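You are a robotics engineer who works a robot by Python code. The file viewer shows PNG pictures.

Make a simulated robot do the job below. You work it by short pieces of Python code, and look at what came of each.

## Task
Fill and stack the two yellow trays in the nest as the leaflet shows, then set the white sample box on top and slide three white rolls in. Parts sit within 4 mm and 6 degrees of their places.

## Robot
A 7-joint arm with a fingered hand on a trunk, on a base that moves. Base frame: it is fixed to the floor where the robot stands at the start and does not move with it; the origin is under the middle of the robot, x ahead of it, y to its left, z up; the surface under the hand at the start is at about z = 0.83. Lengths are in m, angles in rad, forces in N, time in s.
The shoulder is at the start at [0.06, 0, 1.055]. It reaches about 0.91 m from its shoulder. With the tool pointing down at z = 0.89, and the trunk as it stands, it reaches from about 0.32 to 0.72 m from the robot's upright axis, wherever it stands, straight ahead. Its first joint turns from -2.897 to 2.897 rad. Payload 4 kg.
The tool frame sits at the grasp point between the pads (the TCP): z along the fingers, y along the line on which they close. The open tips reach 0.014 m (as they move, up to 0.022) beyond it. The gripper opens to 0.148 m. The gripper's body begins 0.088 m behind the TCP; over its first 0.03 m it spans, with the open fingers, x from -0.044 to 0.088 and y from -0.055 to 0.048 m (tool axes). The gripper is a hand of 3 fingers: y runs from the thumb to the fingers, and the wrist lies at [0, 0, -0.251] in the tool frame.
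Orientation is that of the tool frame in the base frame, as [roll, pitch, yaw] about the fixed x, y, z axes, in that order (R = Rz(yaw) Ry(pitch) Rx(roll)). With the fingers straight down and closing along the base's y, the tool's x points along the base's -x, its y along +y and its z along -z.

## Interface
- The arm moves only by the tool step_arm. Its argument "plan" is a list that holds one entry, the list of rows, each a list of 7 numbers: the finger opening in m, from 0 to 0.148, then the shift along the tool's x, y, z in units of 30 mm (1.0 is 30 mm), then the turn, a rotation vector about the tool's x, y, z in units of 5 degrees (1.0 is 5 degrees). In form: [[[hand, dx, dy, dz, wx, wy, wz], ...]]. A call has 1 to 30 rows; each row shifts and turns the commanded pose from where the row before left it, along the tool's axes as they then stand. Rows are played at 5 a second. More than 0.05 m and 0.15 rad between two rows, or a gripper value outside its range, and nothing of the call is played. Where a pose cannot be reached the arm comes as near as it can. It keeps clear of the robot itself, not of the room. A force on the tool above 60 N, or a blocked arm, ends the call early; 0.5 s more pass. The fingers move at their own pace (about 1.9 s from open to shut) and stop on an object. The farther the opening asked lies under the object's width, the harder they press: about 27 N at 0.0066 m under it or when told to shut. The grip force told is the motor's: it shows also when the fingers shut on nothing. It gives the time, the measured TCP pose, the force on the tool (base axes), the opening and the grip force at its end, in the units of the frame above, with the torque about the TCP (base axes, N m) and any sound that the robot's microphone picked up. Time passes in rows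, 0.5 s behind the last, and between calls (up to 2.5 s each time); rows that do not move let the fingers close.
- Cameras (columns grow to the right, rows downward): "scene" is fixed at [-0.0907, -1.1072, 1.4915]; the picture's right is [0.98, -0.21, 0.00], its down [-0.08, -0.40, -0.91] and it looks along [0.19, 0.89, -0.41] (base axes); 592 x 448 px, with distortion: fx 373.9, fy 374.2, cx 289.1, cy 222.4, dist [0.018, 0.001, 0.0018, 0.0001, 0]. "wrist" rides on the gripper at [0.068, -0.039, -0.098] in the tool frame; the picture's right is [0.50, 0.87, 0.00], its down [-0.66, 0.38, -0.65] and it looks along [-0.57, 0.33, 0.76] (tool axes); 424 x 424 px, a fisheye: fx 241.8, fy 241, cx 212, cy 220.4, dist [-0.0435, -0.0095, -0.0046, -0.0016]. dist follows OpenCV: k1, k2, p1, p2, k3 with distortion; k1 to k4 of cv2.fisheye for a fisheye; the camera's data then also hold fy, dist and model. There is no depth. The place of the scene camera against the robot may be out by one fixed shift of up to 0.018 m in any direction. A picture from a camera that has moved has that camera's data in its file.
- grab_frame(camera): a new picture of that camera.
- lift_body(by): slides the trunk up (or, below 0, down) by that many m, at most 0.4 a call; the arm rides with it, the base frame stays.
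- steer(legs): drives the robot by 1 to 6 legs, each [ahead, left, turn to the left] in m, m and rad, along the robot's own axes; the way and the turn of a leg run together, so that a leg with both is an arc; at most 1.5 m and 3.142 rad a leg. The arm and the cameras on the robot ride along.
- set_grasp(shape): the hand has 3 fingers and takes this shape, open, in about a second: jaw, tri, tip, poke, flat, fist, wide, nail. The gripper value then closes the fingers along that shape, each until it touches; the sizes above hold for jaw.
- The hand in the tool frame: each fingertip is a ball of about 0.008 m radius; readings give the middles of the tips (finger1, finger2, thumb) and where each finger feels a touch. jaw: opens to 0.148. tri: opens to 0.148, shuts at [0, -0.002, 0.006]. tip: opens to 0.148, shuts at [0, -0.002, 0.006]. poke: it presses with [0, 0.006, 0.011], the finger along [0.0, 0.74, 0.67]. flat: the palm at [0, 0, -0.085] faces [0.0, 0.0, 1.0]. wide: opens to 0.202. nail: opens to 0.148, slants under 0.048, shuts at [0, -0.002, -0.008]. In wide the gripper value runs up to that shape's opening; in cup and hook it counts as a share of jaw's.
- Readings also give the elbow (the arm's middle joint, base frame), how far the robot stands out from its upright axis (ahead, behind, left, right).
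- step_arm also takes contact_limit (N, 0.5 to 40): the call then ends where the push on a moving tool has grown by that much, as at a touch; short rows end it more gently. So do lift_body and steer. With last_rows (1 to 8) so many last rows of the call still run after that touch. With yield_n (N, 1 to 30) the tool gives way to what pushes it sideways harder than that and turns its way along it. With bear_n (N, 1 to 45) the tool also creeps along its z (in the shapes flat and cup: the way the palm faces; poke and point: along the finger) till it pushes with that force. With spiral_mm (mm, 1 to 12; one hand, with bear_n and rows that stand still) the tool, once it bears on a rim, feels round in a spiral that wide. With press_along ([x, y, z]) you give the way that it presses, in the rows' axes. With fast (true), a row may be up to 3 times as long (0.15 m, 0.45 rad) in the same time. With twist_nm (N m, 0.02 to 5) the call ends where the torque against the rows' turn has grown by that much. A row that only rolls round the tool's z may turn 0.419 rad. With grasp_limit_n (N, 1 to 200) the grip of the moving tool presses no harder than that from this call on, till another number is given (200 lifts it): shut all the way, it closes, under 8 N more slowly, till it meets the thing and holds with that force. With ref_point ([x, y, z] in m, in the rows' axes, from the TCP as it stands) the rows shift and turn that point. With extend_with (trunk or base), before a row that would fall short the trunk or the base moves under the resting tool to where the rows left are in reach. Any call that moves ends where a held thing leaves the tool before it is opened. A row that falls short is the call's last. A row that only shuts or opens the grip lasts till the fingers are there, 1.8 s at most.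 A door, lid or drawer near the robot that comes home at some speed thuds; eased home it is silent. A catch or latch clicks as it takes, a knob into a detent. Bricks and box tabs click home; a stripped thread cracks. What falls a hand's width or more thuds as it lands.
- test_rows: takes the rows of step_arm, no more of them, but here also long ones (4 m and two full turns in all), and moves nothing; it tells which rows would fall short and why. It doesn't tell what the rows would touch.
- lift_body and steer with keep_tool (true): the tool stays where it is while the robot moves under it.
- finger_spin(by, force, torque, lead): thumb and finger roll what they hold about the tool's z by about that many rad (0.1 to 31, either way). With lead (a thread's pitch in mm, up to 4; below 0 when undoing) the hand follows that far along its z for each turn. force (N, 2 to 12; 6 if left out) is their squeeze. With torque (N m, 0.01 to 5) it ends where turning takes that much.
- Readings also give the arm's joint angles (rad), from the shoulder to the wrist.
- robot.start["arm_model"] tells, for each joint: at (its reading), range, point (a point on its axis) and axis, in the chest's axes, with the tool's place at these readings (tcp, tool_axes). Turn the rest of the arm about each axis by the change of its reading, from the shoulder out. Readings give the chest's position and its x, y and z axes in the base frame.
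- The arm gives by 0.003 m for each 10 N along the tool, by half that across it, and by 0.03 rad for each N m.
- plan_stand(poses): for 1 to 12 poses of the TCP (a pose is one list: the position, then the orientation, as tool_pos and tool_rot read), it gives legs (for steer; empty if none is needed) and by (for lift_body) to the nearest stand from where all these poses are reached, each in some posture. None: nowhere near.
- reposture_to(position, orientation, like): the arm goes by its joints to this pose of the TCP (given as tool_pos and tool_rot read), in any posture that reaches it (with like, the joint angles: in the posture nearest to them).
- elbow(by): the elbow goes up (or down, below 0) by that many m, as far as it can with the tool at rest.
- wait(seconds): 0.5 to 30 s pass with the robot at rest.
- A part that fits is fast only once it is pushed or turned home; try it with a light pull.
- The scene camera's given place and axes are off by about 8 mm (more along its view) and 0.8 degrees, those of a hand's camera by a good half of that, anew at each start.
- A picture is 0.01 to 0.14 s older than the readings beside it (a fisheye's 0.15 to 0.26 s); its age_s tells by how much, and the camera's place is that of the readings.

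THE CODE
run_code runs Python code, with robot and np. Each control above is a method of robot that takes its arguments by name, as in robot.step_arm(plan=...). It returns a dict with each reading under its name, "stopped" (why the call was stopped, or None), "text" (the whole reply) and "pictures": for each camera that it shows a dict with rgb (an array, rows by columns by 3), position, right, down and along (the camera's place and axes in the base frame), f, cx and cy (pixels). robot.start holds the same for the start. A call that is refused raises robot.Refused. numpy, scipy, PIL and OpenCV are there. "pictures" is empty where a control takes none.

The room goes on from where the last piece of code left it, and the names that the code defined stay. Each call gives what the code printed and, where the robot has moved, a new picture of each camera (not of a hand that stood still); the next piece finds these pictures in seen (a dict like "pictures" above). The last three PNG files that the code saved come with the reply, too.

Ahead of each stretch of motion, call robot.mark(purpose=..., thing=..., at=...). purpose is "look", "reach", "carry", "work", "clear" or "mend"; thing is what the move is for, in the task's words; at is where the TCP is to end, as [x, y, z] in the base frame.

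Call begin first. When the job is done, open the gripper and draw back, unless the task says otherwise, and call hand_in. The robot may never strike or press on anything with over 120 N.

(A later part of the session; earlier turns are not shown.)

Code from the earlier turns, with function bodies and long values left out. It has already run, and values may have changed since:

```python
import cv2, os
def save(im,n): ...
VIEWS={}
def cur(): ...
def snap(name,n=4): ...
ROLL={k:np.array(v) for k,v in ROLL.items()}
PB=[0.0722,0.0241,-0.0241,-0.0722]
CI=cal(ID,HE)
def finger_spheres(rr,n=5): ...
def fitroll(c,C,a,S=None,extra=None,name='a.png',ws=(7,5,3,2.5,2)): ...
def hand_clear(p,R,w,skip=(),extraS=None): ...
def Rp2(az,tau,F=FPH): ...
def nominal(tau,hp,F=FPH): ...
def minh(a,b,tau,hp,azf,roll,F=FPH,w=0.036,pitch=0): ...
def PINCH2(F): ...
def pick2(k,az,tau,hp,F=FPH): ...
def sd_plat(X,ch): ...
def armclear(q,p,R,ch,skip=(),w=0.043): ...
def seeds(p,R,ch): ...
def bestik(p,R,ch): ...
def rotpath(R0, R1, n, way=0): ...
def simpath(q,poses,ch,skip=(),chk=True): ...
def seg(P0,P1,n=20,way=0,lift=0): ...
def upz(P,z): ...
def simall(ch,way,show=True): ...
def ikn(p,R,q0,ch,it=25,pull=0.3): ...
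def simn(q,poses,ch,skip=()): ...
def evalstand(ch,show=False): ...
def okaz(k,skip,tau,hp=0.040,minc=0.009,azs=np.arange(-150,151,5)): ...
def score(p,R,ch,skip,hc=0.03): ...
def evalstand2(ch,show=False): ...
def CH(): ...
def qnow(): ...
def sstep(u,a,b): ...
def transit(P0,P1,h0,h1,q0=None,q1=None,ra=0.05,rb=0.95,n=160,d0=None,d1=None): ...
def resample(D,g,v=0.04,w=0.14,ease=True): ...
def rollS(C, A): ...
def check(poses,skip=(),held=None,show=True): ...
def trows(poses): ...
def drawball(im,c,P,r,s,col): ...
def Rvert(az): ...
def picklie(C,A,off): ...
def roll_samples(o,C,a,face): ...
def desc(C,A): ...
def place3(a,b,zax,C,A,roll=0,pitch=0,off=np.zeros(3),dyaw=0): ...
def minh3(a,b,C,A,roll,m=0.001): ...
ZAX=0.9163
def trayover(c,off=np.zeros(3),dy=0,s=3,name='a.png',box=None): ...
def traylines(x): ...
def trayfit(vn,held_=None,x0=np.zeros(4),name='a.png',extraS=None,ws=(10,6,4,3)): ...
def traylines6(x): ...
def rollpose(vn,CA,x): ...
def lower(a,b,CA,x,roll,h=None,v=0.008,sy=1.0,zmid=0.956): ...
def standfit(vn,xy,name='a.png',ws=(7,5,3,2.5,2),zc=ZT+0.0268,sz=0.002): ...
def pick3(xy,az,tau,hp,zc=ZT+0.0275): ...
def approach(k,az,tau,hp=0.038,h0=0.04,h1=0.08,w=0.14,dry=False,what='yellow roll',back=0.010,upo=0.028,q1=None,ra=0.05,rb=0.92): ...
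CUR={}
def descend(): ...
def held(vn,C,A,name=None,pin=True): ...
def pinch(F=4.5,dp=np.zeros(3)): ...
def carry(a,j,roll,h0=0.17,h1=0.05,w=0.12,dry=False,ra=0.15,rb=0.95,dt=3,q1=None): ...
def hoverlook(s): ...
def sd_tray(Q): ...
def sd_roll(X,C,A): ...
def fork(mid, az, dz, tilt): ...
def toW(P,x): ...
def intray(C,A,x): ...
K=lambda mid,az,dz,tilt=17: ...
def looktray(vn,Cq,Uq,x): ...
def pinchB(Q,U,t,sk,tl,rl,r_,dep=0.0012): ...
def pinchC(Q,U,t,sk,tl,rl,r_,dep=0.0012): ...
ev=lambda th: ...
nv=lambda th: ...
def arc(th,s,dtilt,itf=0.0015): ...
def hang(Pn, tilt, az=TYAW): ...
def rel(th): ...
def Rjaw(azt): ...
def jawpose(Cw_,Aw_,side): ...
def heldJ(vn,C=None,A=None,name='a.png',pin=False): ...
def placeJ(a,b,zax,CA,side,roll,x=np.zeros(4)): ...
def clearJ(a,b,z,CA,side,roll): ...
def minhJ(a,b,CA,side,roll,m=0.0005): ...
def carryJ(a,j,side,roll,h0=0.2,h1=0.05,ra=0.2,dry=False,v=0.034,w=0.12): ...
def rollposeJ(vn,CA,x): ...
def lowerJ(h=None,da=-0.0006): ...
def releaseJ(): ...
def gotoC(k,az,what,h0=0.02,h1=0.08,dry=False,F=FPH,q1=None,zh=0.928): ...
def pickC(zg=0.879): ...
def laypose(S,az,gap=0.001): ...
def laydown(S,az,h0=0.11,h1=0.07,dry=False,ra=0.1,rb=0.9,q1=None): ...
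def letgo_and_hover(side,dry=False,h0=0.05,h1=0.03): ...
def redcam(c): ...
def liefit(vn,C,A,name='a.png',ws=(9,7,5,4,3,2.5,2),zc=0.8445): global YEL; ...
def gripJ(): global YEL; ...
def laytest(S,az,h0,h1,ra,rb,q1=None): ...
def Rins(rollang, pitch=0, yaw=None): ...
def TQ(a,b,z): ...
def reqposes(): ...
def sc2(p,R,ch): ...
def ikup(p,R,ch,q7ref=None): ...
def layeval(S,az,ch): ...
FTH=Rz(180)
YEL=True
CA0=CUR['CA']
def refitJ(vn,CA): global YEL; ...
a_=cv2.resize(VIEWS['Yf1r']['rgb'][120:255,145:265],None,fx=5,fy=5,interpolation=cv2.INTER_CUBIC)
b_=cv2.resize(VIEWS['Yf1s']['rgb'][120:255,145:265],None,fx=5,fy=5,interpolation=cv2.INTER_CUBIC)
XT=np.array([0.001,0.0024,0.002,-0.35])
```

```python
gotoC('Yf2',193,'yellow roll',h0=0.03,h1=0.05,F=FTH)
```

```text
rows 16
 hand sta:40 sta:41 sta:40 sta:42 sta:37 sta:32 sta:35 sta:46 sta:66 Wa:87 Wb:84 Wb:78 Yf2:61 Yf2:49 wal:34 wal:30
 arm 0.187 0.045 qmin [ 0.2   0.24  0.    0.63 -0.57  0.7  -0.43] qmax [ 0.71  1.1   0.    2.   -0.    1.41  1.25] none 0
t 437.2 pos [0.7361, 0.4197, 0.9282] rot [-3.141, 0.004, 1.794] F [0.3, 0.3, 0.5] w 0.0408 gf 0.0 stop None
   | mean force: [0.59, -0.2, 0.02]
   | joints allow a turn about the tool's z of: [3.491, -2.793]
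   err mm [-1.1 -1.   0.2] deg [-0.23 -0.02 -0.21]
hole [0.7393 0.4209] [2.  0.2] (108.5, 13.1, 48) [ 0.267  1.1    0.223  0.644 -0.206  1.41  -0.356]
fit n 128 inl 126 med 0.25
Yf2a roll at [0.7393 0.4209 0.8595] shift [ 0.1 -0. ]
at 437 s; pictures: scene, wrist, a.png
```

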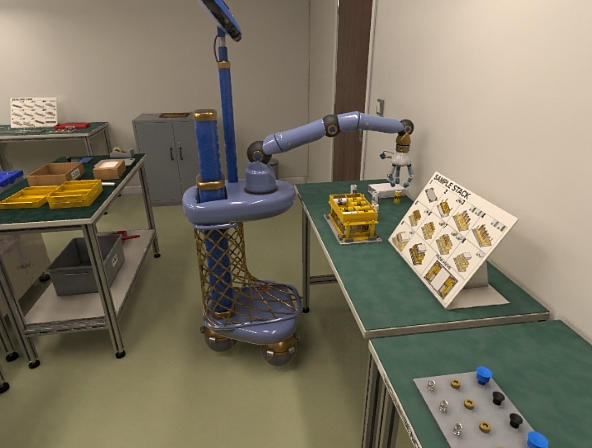

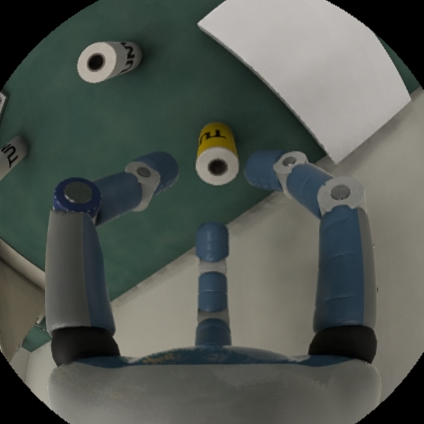

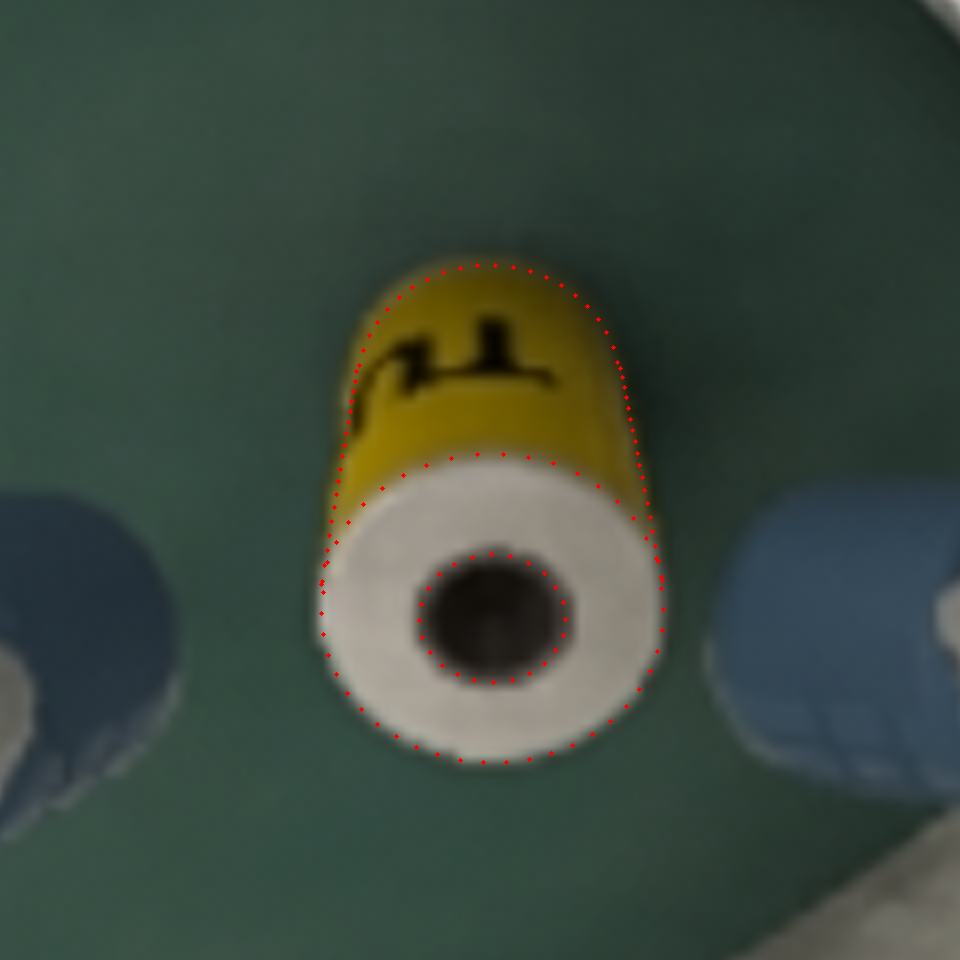

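```python
ok=pickC(); snap('Yf2g')
C,A=CUR['CA']; CUR['CA']=(C*np.array([0.6,0.6,1]),A)
for h0,h1,ra,rb in((0.12,0.06,0.15,0.9),(0.14,0.07,0.2,0.92),(0.16,0.07,0.2,0.92)): laytest((0.43,0.46),-90,h0,h1,ra,rb)
```

```text
t 439.9 pos [0.7386, 0.4198, 0.8804] rot [3.14, -0.005, 1.794] F [0.3, -0.9, 0.5] w 0.0234 gf 10.3 stop None
   | mean force: [0.47, -0.12, 0.19]
   | touch: [[0.0116, 0.0075, 0.0063], [-0.0134, 0.0069, 0.0057], [-0.0002, -0.0143, 0.0064]]
   | joints allow a turn about the tool's z of: [3.491, -2.793]
   err mm [ 0.7 -0.8  0.4] deg [ 0.3  -0.03 -0.21]
held True [-0.0007 -0.0004  0.    ]
roll centre in hand [-0.7 -0.4 22.2]
(0.43, 0.46) -90 0.12 0.06 0.15 0.9 n 16 hand wall 35 roll Wb 9 arm 78 47 q4min 0.71
(0.43, 0.46) -90 0.14 0.07 0.2 0.92 n 17 hand wall 34 roll Wb 20 arm 78 46 q4min 0.7
(0.43, 0.46) -90 0.16 0.07 0.2 0.92 n 17 hand wall 34 roll Wb 29 arm 78 46 q4min 0.7
at 440 s; pictures: scene, wrist
```

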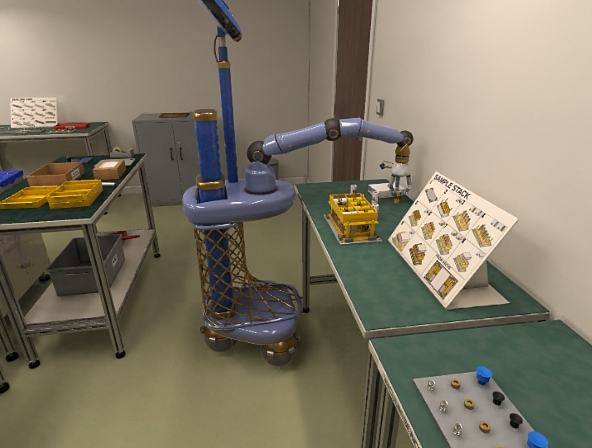

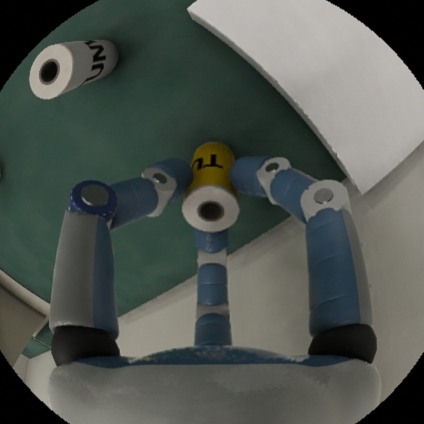

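```python
r=laydown((0.43,0.46),-90,h0=0.15,h1=0.07,ra=0.2,rb=0.92)
letgo_and_hover(-1,dry=True,h0=0.045,h1=0.025)
```

```text
rows 21
 hand wal:33 wal:47 Wb:54 Wb:60 Wb:59 Wb:58 Wb:58 Wb:56 Wb:59 W9:61 W9:65 W9:59 W9:45 W9:41 tab:46 tab:29 tab:17 tab:12 tab:9 tab:7 tab:7
 roll tab:17 tab:47 Wb:39 Wb:25 Wb:24 Wb:25 Wb:30 Wb:44 Wb:62 tab:74 tab:70 tab:65 tab:59 tab:50 tab:38 tab:22 tab:10 tab:5 tab:2 tab:0 tab:0
 arm 0.072 0.046 qmin [-0.47  0.67  0.    0.7  -1.05  1.27 -0.49] qmax [ 0.2   1.11  0.    2.16 -0.    1.43 -0.13] none 0
open {'table': 0.004566438390370417, 'wall': 0.33622221015954806, 'leaf': 0.40555647622416574, 'stack': 0.1302427808734657, 'box': 0.17302099999999998, 'W9': 0.06289040416048358, 'Wa': 0.19558348882223653, 'Wb': 0.15450406970813121}
t 444.2 pos [0.4298, 0.4776, 0.8621] rot [-1.941, -0.001, -3.139] F [-0.8, 0.0, 0.6] w 0.0235 gf 10.0 stop None
   | touch: [[0.0117, 0.0081, 0.0065], [-0.0129, 0.0075, 0.0059], [0.0004, -0.0137, 0.0044]]
   | joints allow a turn about the tool's z of: [4.887, -2.967]
   err mm [ 0.3 -0.2 -0. ] deg [0.21 0.06 0.15]
[[0.0168, 0.0097, 0.0061], [-0.017, 0.0096, 0.0061], [-0.0003, -0.019, 0.006]] [-0.337  0.859  0.148  2.14  -1.121  1.365 -0.089]
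rows 16
 hand tab:16 tab:24 tab:30 tab:34 tab:34 tab:37 tab:39 tab:41 tab:42 tab:44 tab:45 tab:45 tab:45 tab:44 tab:42 tab:38
 arm 0.082 0.099 qmin [-0.46  0.29  0.    1.94 -1.03  0.59 -0.37] qmax [ 0.26  0.81  0.    2.26 -0.    1.28 -0.17] none 0
 to roll [ 7 11 13 14 15 16 17 17 18 20 21 22 24 25 25 22]
test: every row is in reach
fingertips at the last pose, as now bent (base frame): [[0.45, 0.476, 0.878], [0.45, 0.442, 0.878], [0.421, 0.459, 0.878]]
at 444 s; pictures: scene, wrist
```

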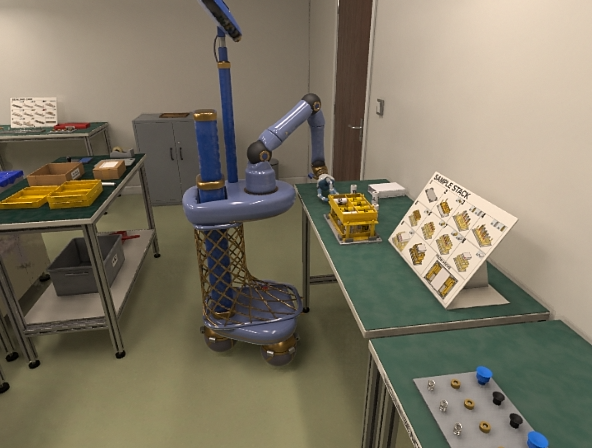

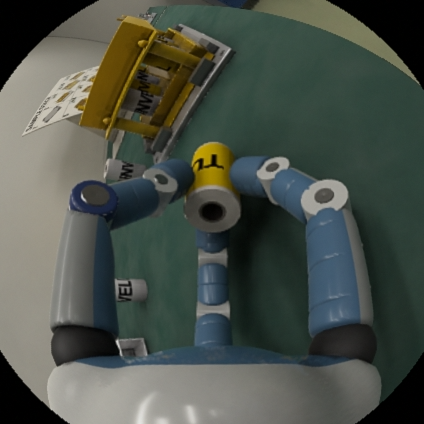

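```python
snap('Yf2l'); CUR['S']=CUR['S']+np.array([0,0.005])
letgo_and_hover(-1,h0=0.045,h1=0.025)
```

```text
rows 16
 hand tab:16 tab:24 tab:30 tab:34 tab:34 tab:37 tab:39 tab:41 tab:42 tab:44 tab:45 tab:45 tab:45 tab:44 tab:42 tab:38
 arm 0.081 0.099 qmin [-0.46  0.29  0.    1.95 -1.03  0.59 -0.36] qmax [ 0.24  0.81  0.    2.26 -0.    1.28 -0.17] none 0
 to roll [ 7 11 13 14 15 15 15 16 17 19 20 22 24 25 24 22]
t 449.2 pos [0.4402, 0.4633, 0.884] rot [-3.141, -0.004, 1.566] F [0.2, -0.7, -0.7] w 0.054 gf 0.0 stop None
   | mean force: [0.23, 0.24, -0.34]
   | joints allow a turn about the tool's z of: [4.363, -3.84]
   err mm [ 0.7 -0.9 -0.3] deg [ 0.23  0.03 -0.27]
fit n 112 inl 110 med 0.23
fit n 112 inl 107 med 0.24
Yf2q lying at [0.4287 0.467  0.8448] az -90.1
moved [-1.5  2.2  0.3] [ 0.401  0.304  0.168  2.257 -0.086  0.588 -0.166]
at 449 s; pictures: scene, wrist, a.png
```

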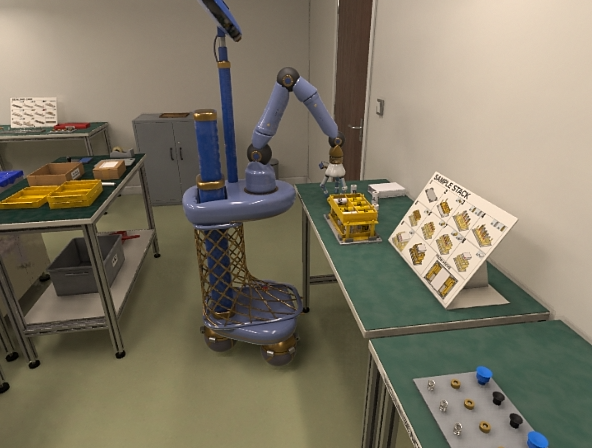

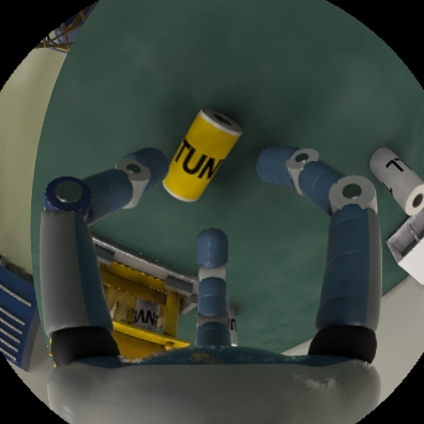

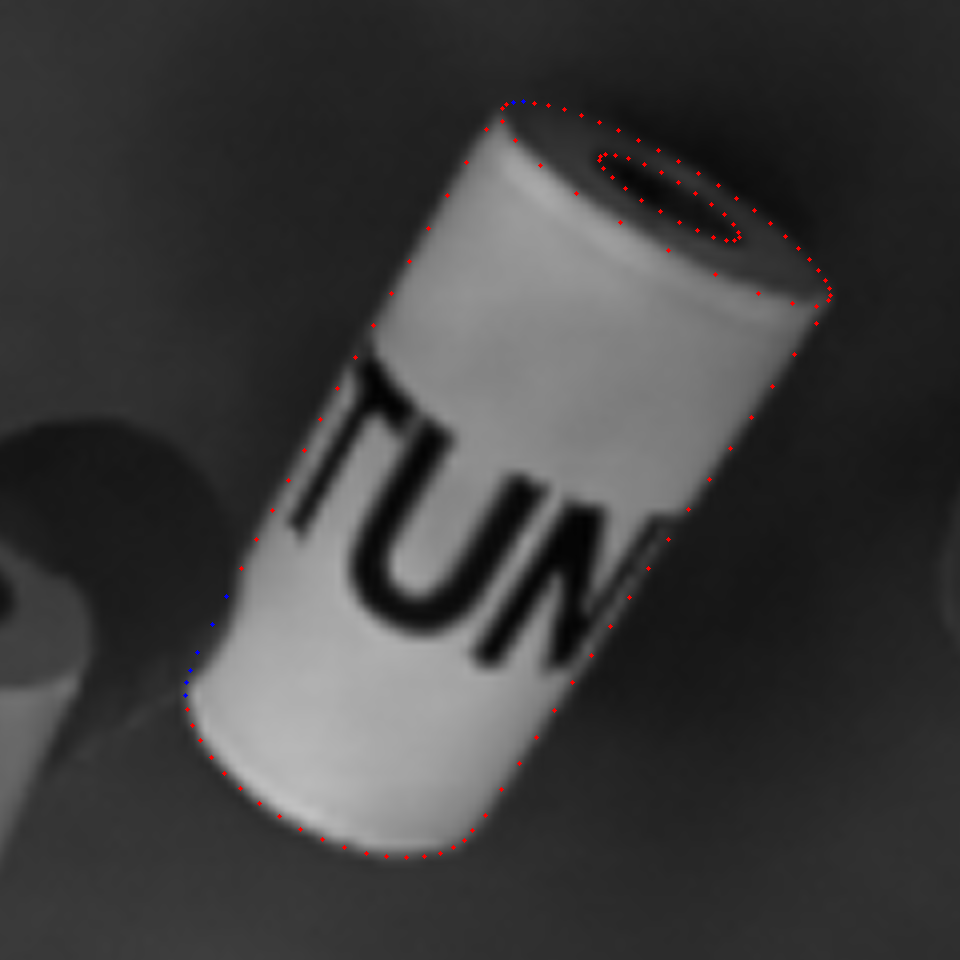

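```python
ok=gripJ(); print(ok)
CA0=CUR['CA']
print([(rl,round((minhJ(-0.032,PB[1],CA0,1,rl)-ZAX)*1000,1)) for rl in (10,20,23,25,30)], np.round(ikup(*placeJ(-0.032,PB[1],0.94,CA0,1,24,XT),CH()),2))
carryJ(-0.032,1,1,24,h0=0.17,h1=0.06,dry=True)
```

```text
t 452.0 pos [0.4369, 0.4669, 0.8499] rot [-3.14, -0.003, 1.577] F [0.3, 0.1, -0.4] w 0.0374 gf 5.7 stop None
   | mean force: [-0.2, 0.17, -0.03]
   | touch: [[0.0178, 0.0082, 0.004], [-0.017, 0.0068, 0.0042], [-0.0008, -0.0206, 0.0049]]
   | joints allow a turn about the tool's z of: [4.363, -3.84]
   err mm [-1.1  0.6 -0.7] deg [0.17 0.09 0.41]
[[0.017, 0.0123, 0.0032], [-0.0168, 0.012, 0.0044], [-0.0005, -0.0273, 0.0047]]
fit n 104 inl 102 med 0.25
fit n 104 inl 102 med 0.24
in hand [ 0.1 -7.9  5.1] yaw 0.1 tilt 0.0
True
[(10, np.float64(27.5)), (20, np.float64(23.0)), (23, np.float64(22.0)), (25, np.float64(21.0)), (30, np.float64(23.5))] [ 0.65  0.26  0.    2.13 -0.63  0.6   1.48]
rows 19
 hand tab:22 tab:54 tab:84 sta:78 sta:71 sta:60 sta:53 sta:50 sta:51 sta:55 sta:53 sta:49 sta:45 sta:43 sta:42 sta:37 sta:33 sta:28 sta:20
 roll tab:17 tab:49 tab:79 sta:82 sta:75 sta:67 sta:57 sta:51 sta:48 sta:47 sta:47 sta:45 sta:44 sta:41 sta:37 sta:34 sta:30 sta:23 sta:14
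 arm 0.104 0.21 qmin [ 0.24  0.08  0.    2.09 -0.58  0.53 -0.3 ] qmax [ 0.65  0.34  0.    2.28 -0.    0.86  1.41] none 0
test: every row is in reach
fingertips at the last pose, as now bent (base frame): [[0.412, 0.207, 0.975], [0.378, 0.209, 0.975], [0.397, 0.243, 0.958]]
at 452 s; pictures: scene, wrist, a.png
```

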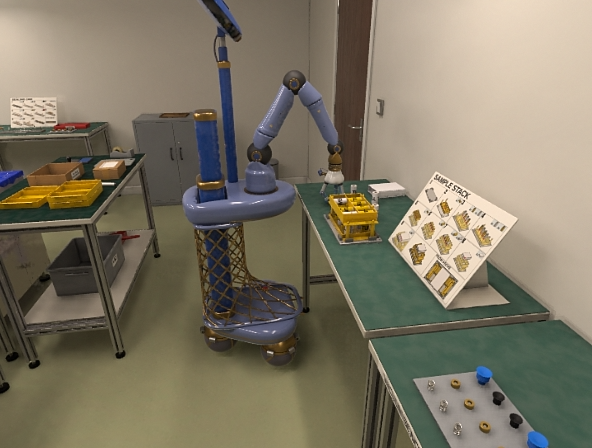

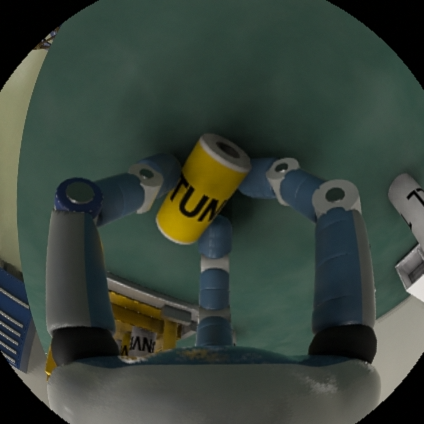

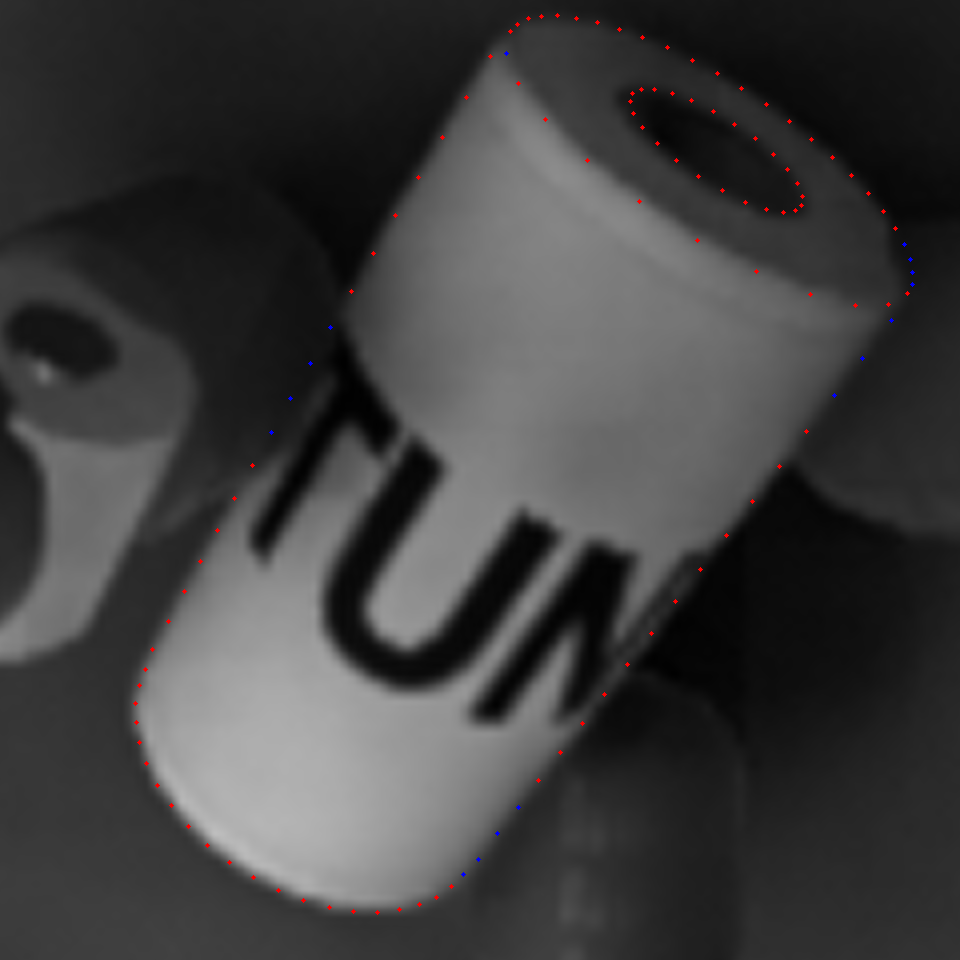

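```python
carryJ(-0.032,1,1,24,h0=0.16,h1=0.06); CA1=refitJ('Yf2s',CA0); x=trayfit('Yf2s',CA0,XT); rollposeJ('Yf2s',CA0,x)
```

```text
rows 19
 hand tab:22 tab:54 tab:82 sta:75 sta:68 sta:56 sta:49 sta:46 sta:48 sta:52 sta:50 sta:47 sta:43 sta:41 sta:40 sta:36 sta:33 sta:28 sta:20
 roll tab:17 tab:49 tab:77 sta:79 sta:72 sta:64 sta:54 sta:48 sta:44 sta:44 sta:44 sta:43 sta:41 sta:39 sta:36 sta:33 sta:30 sta:23 sta:14
 arm 0.104 0.21 qmin [ 0.24  0.08  0.    2.09 -0.58  0.53 -0.31] qmax [ 0.65  0.34  0.    2.28 -0.    0.84  1.41] none 0
t 456.2 pos [0.3957, 0.2214, 0.9735] rot [2.72, -0.002, -0.053] F [0.1, -1.1, -0.3] w 0.0369 gf 5.6 stop None
   | mean force: [-0.14, 0.17, -0.56]
   | touch: [[0.0165, 0.0077, 0.0046], [-0.017, 0.0076, 0.004], [0.0001, -0.0214, 0.0048]]
   | joints allow a turn about the tool's z of: [1.745, -4.538]
   err mm [0.6 1.2 0.6] deg [-0.16 -0.1   0.33]
[[0.0165, 0.0105, 0.0043], [-0.0168, 0.012, 0.0044], [-0.0005, -0.0273, 0.0047]] [ 0.471  0.218 -0.201  2.101 -0.513  0.641  1.349]
fit n 107 inl 86 med 0.31
fit n 107 inl 87 med 0.27
Yf2s in hand [-0.3 -7.   7. ] yaw -0.9 tilt -3.2
tray [-0.5  1.4  1.5] -0.11 sd [0.1 0.1 0.1] n 114 inl 114 med 0.24
roll in tray: a -30.4 b 24.8 above seat 46.4 | yaw 2.3 pitch 2.7
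fit n 93 inl 86 med 0.27
fit n 93 inl 87 med 0.26
in hand [-0.3 -7.2  5.9] yaw -0.6 tilt 0.5
tray [-0.5  1.4  1.5] -0.1 sd [0.1 0.1 0.1] n 114 inl 114 med 0.24
roll in tray: a -29.9 b 26.5 above seat 47.8 | yaw 0.1 pitch 0.1
at 456 s; pictures: scene, wrist, b.png, a.png
```

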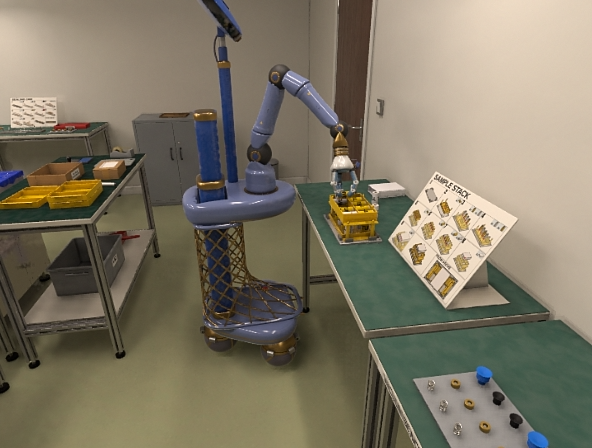

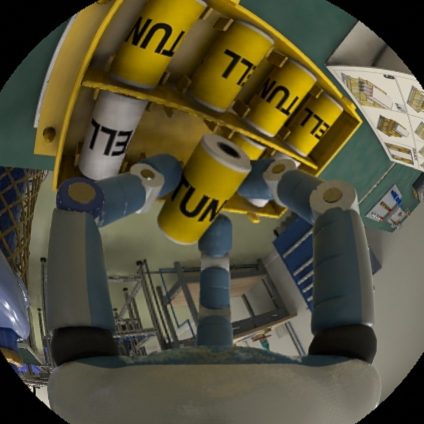

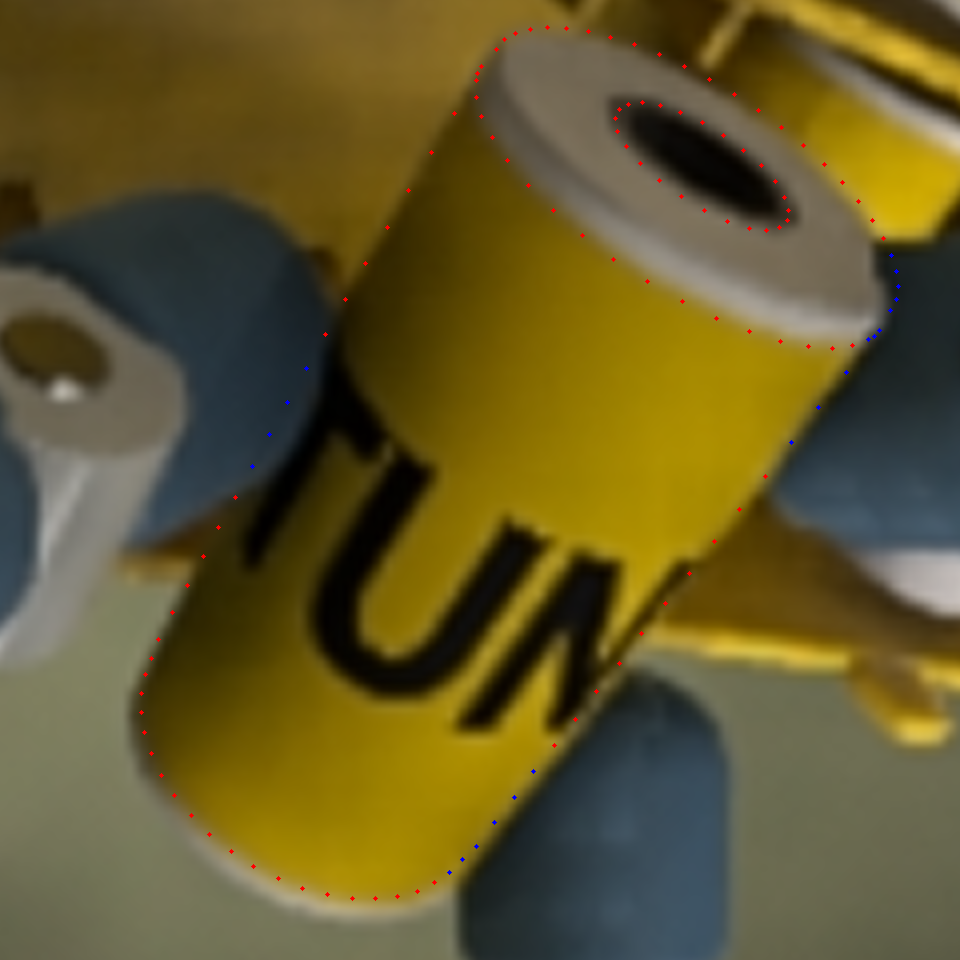

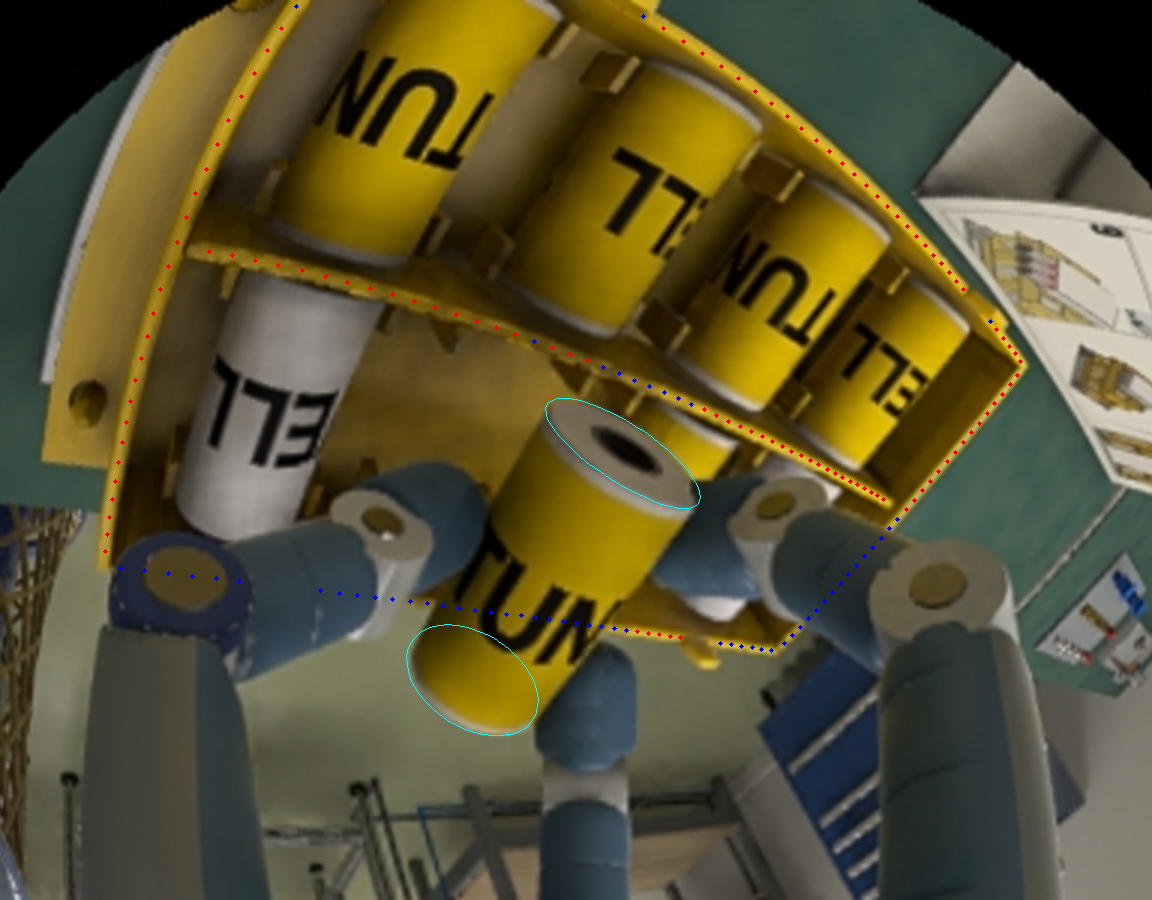

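```python
CUR['CA']=CA0; CUR['x']=0.85*x+0.15*XT; r=lowerJ(h=ZAX+0.022,da=-0.0003)
```

```text
release over seat 22.0
t 458.2 pos [0.3934, 0.2183, 0.947] rot [2.72, -0.002, -0.051] F [-0.1, 0.0, -0.5] w 0.0367 gf 6.5 stop None
   | mean force: [0.41, 0.27, -0.12]
   | touch: [[0.0164, 0.0085, 0.0041], [-0.018, 0.0077, 0.0044], [-0.0001, -0.021, 0.0047]]
   | joints allow a turn about the tool's z of: [3.142, -4.712]
   err mm [-0.6 -1.  -0.8] deg [-0.16 -0.12  0.26]
tray [0.3 1.4 0.6] -0.25 sd [0.1 0.1 0.1] n 103 inl 100 med 0.26
roll in tray: a -32.9 b 23.2 above seat 22.2 | yaw 0.4 pitch 0.1
at 458 s; pictures: scene, wrist, a.png
```

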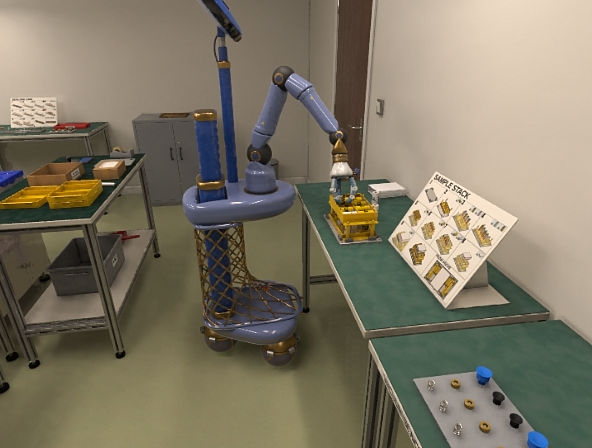

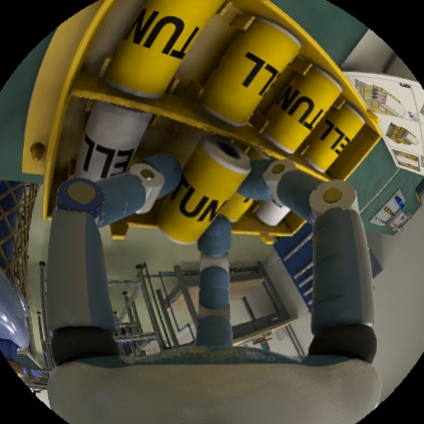

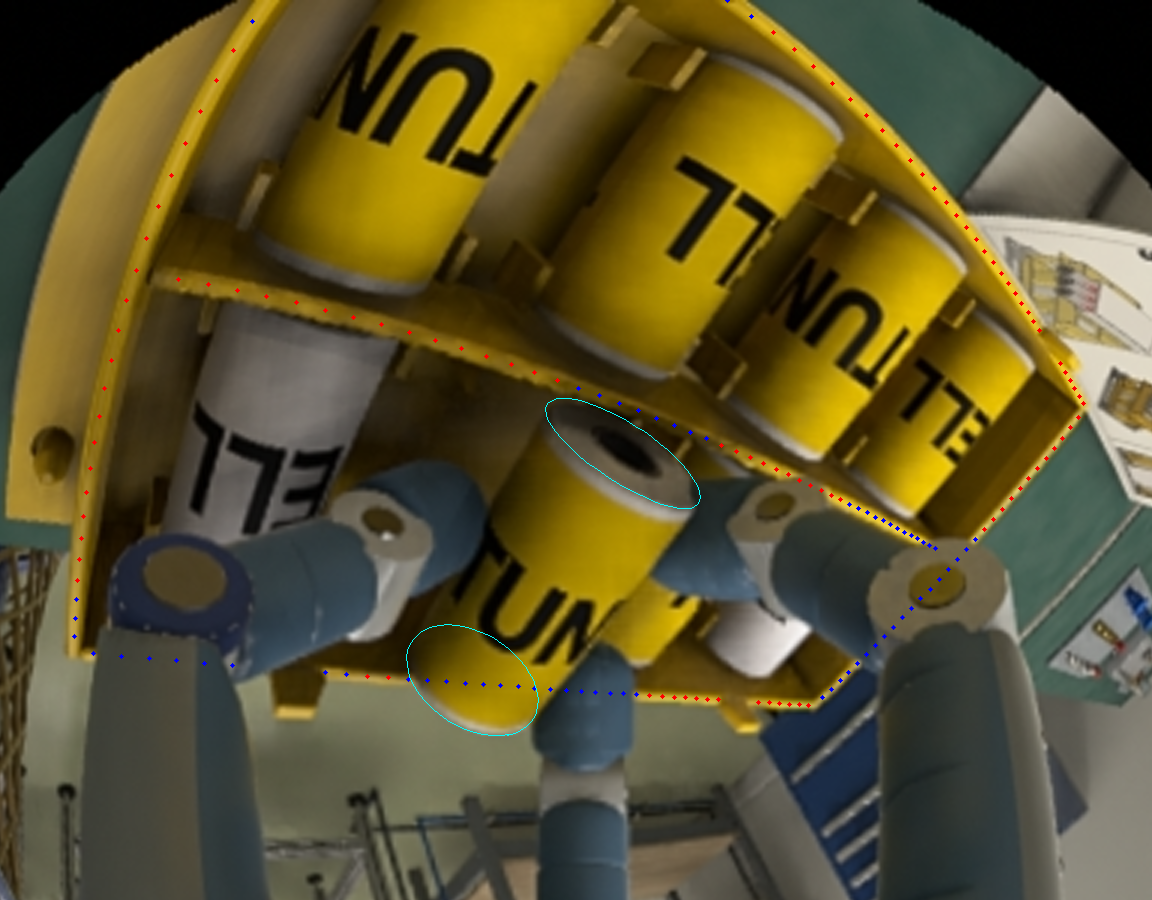

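```python
releaseJ(); print(qnow())
```

```text
tray [0.1 0.6 3.2] -0.22 sd [0.1 0.1 0.1] n 141 inl 136 med 0.25
[ 0.464  0.176 -0.202  2.094 -0.494  0.684  1.321]
at 461 s; pictures: scene, wrist, c.png
```

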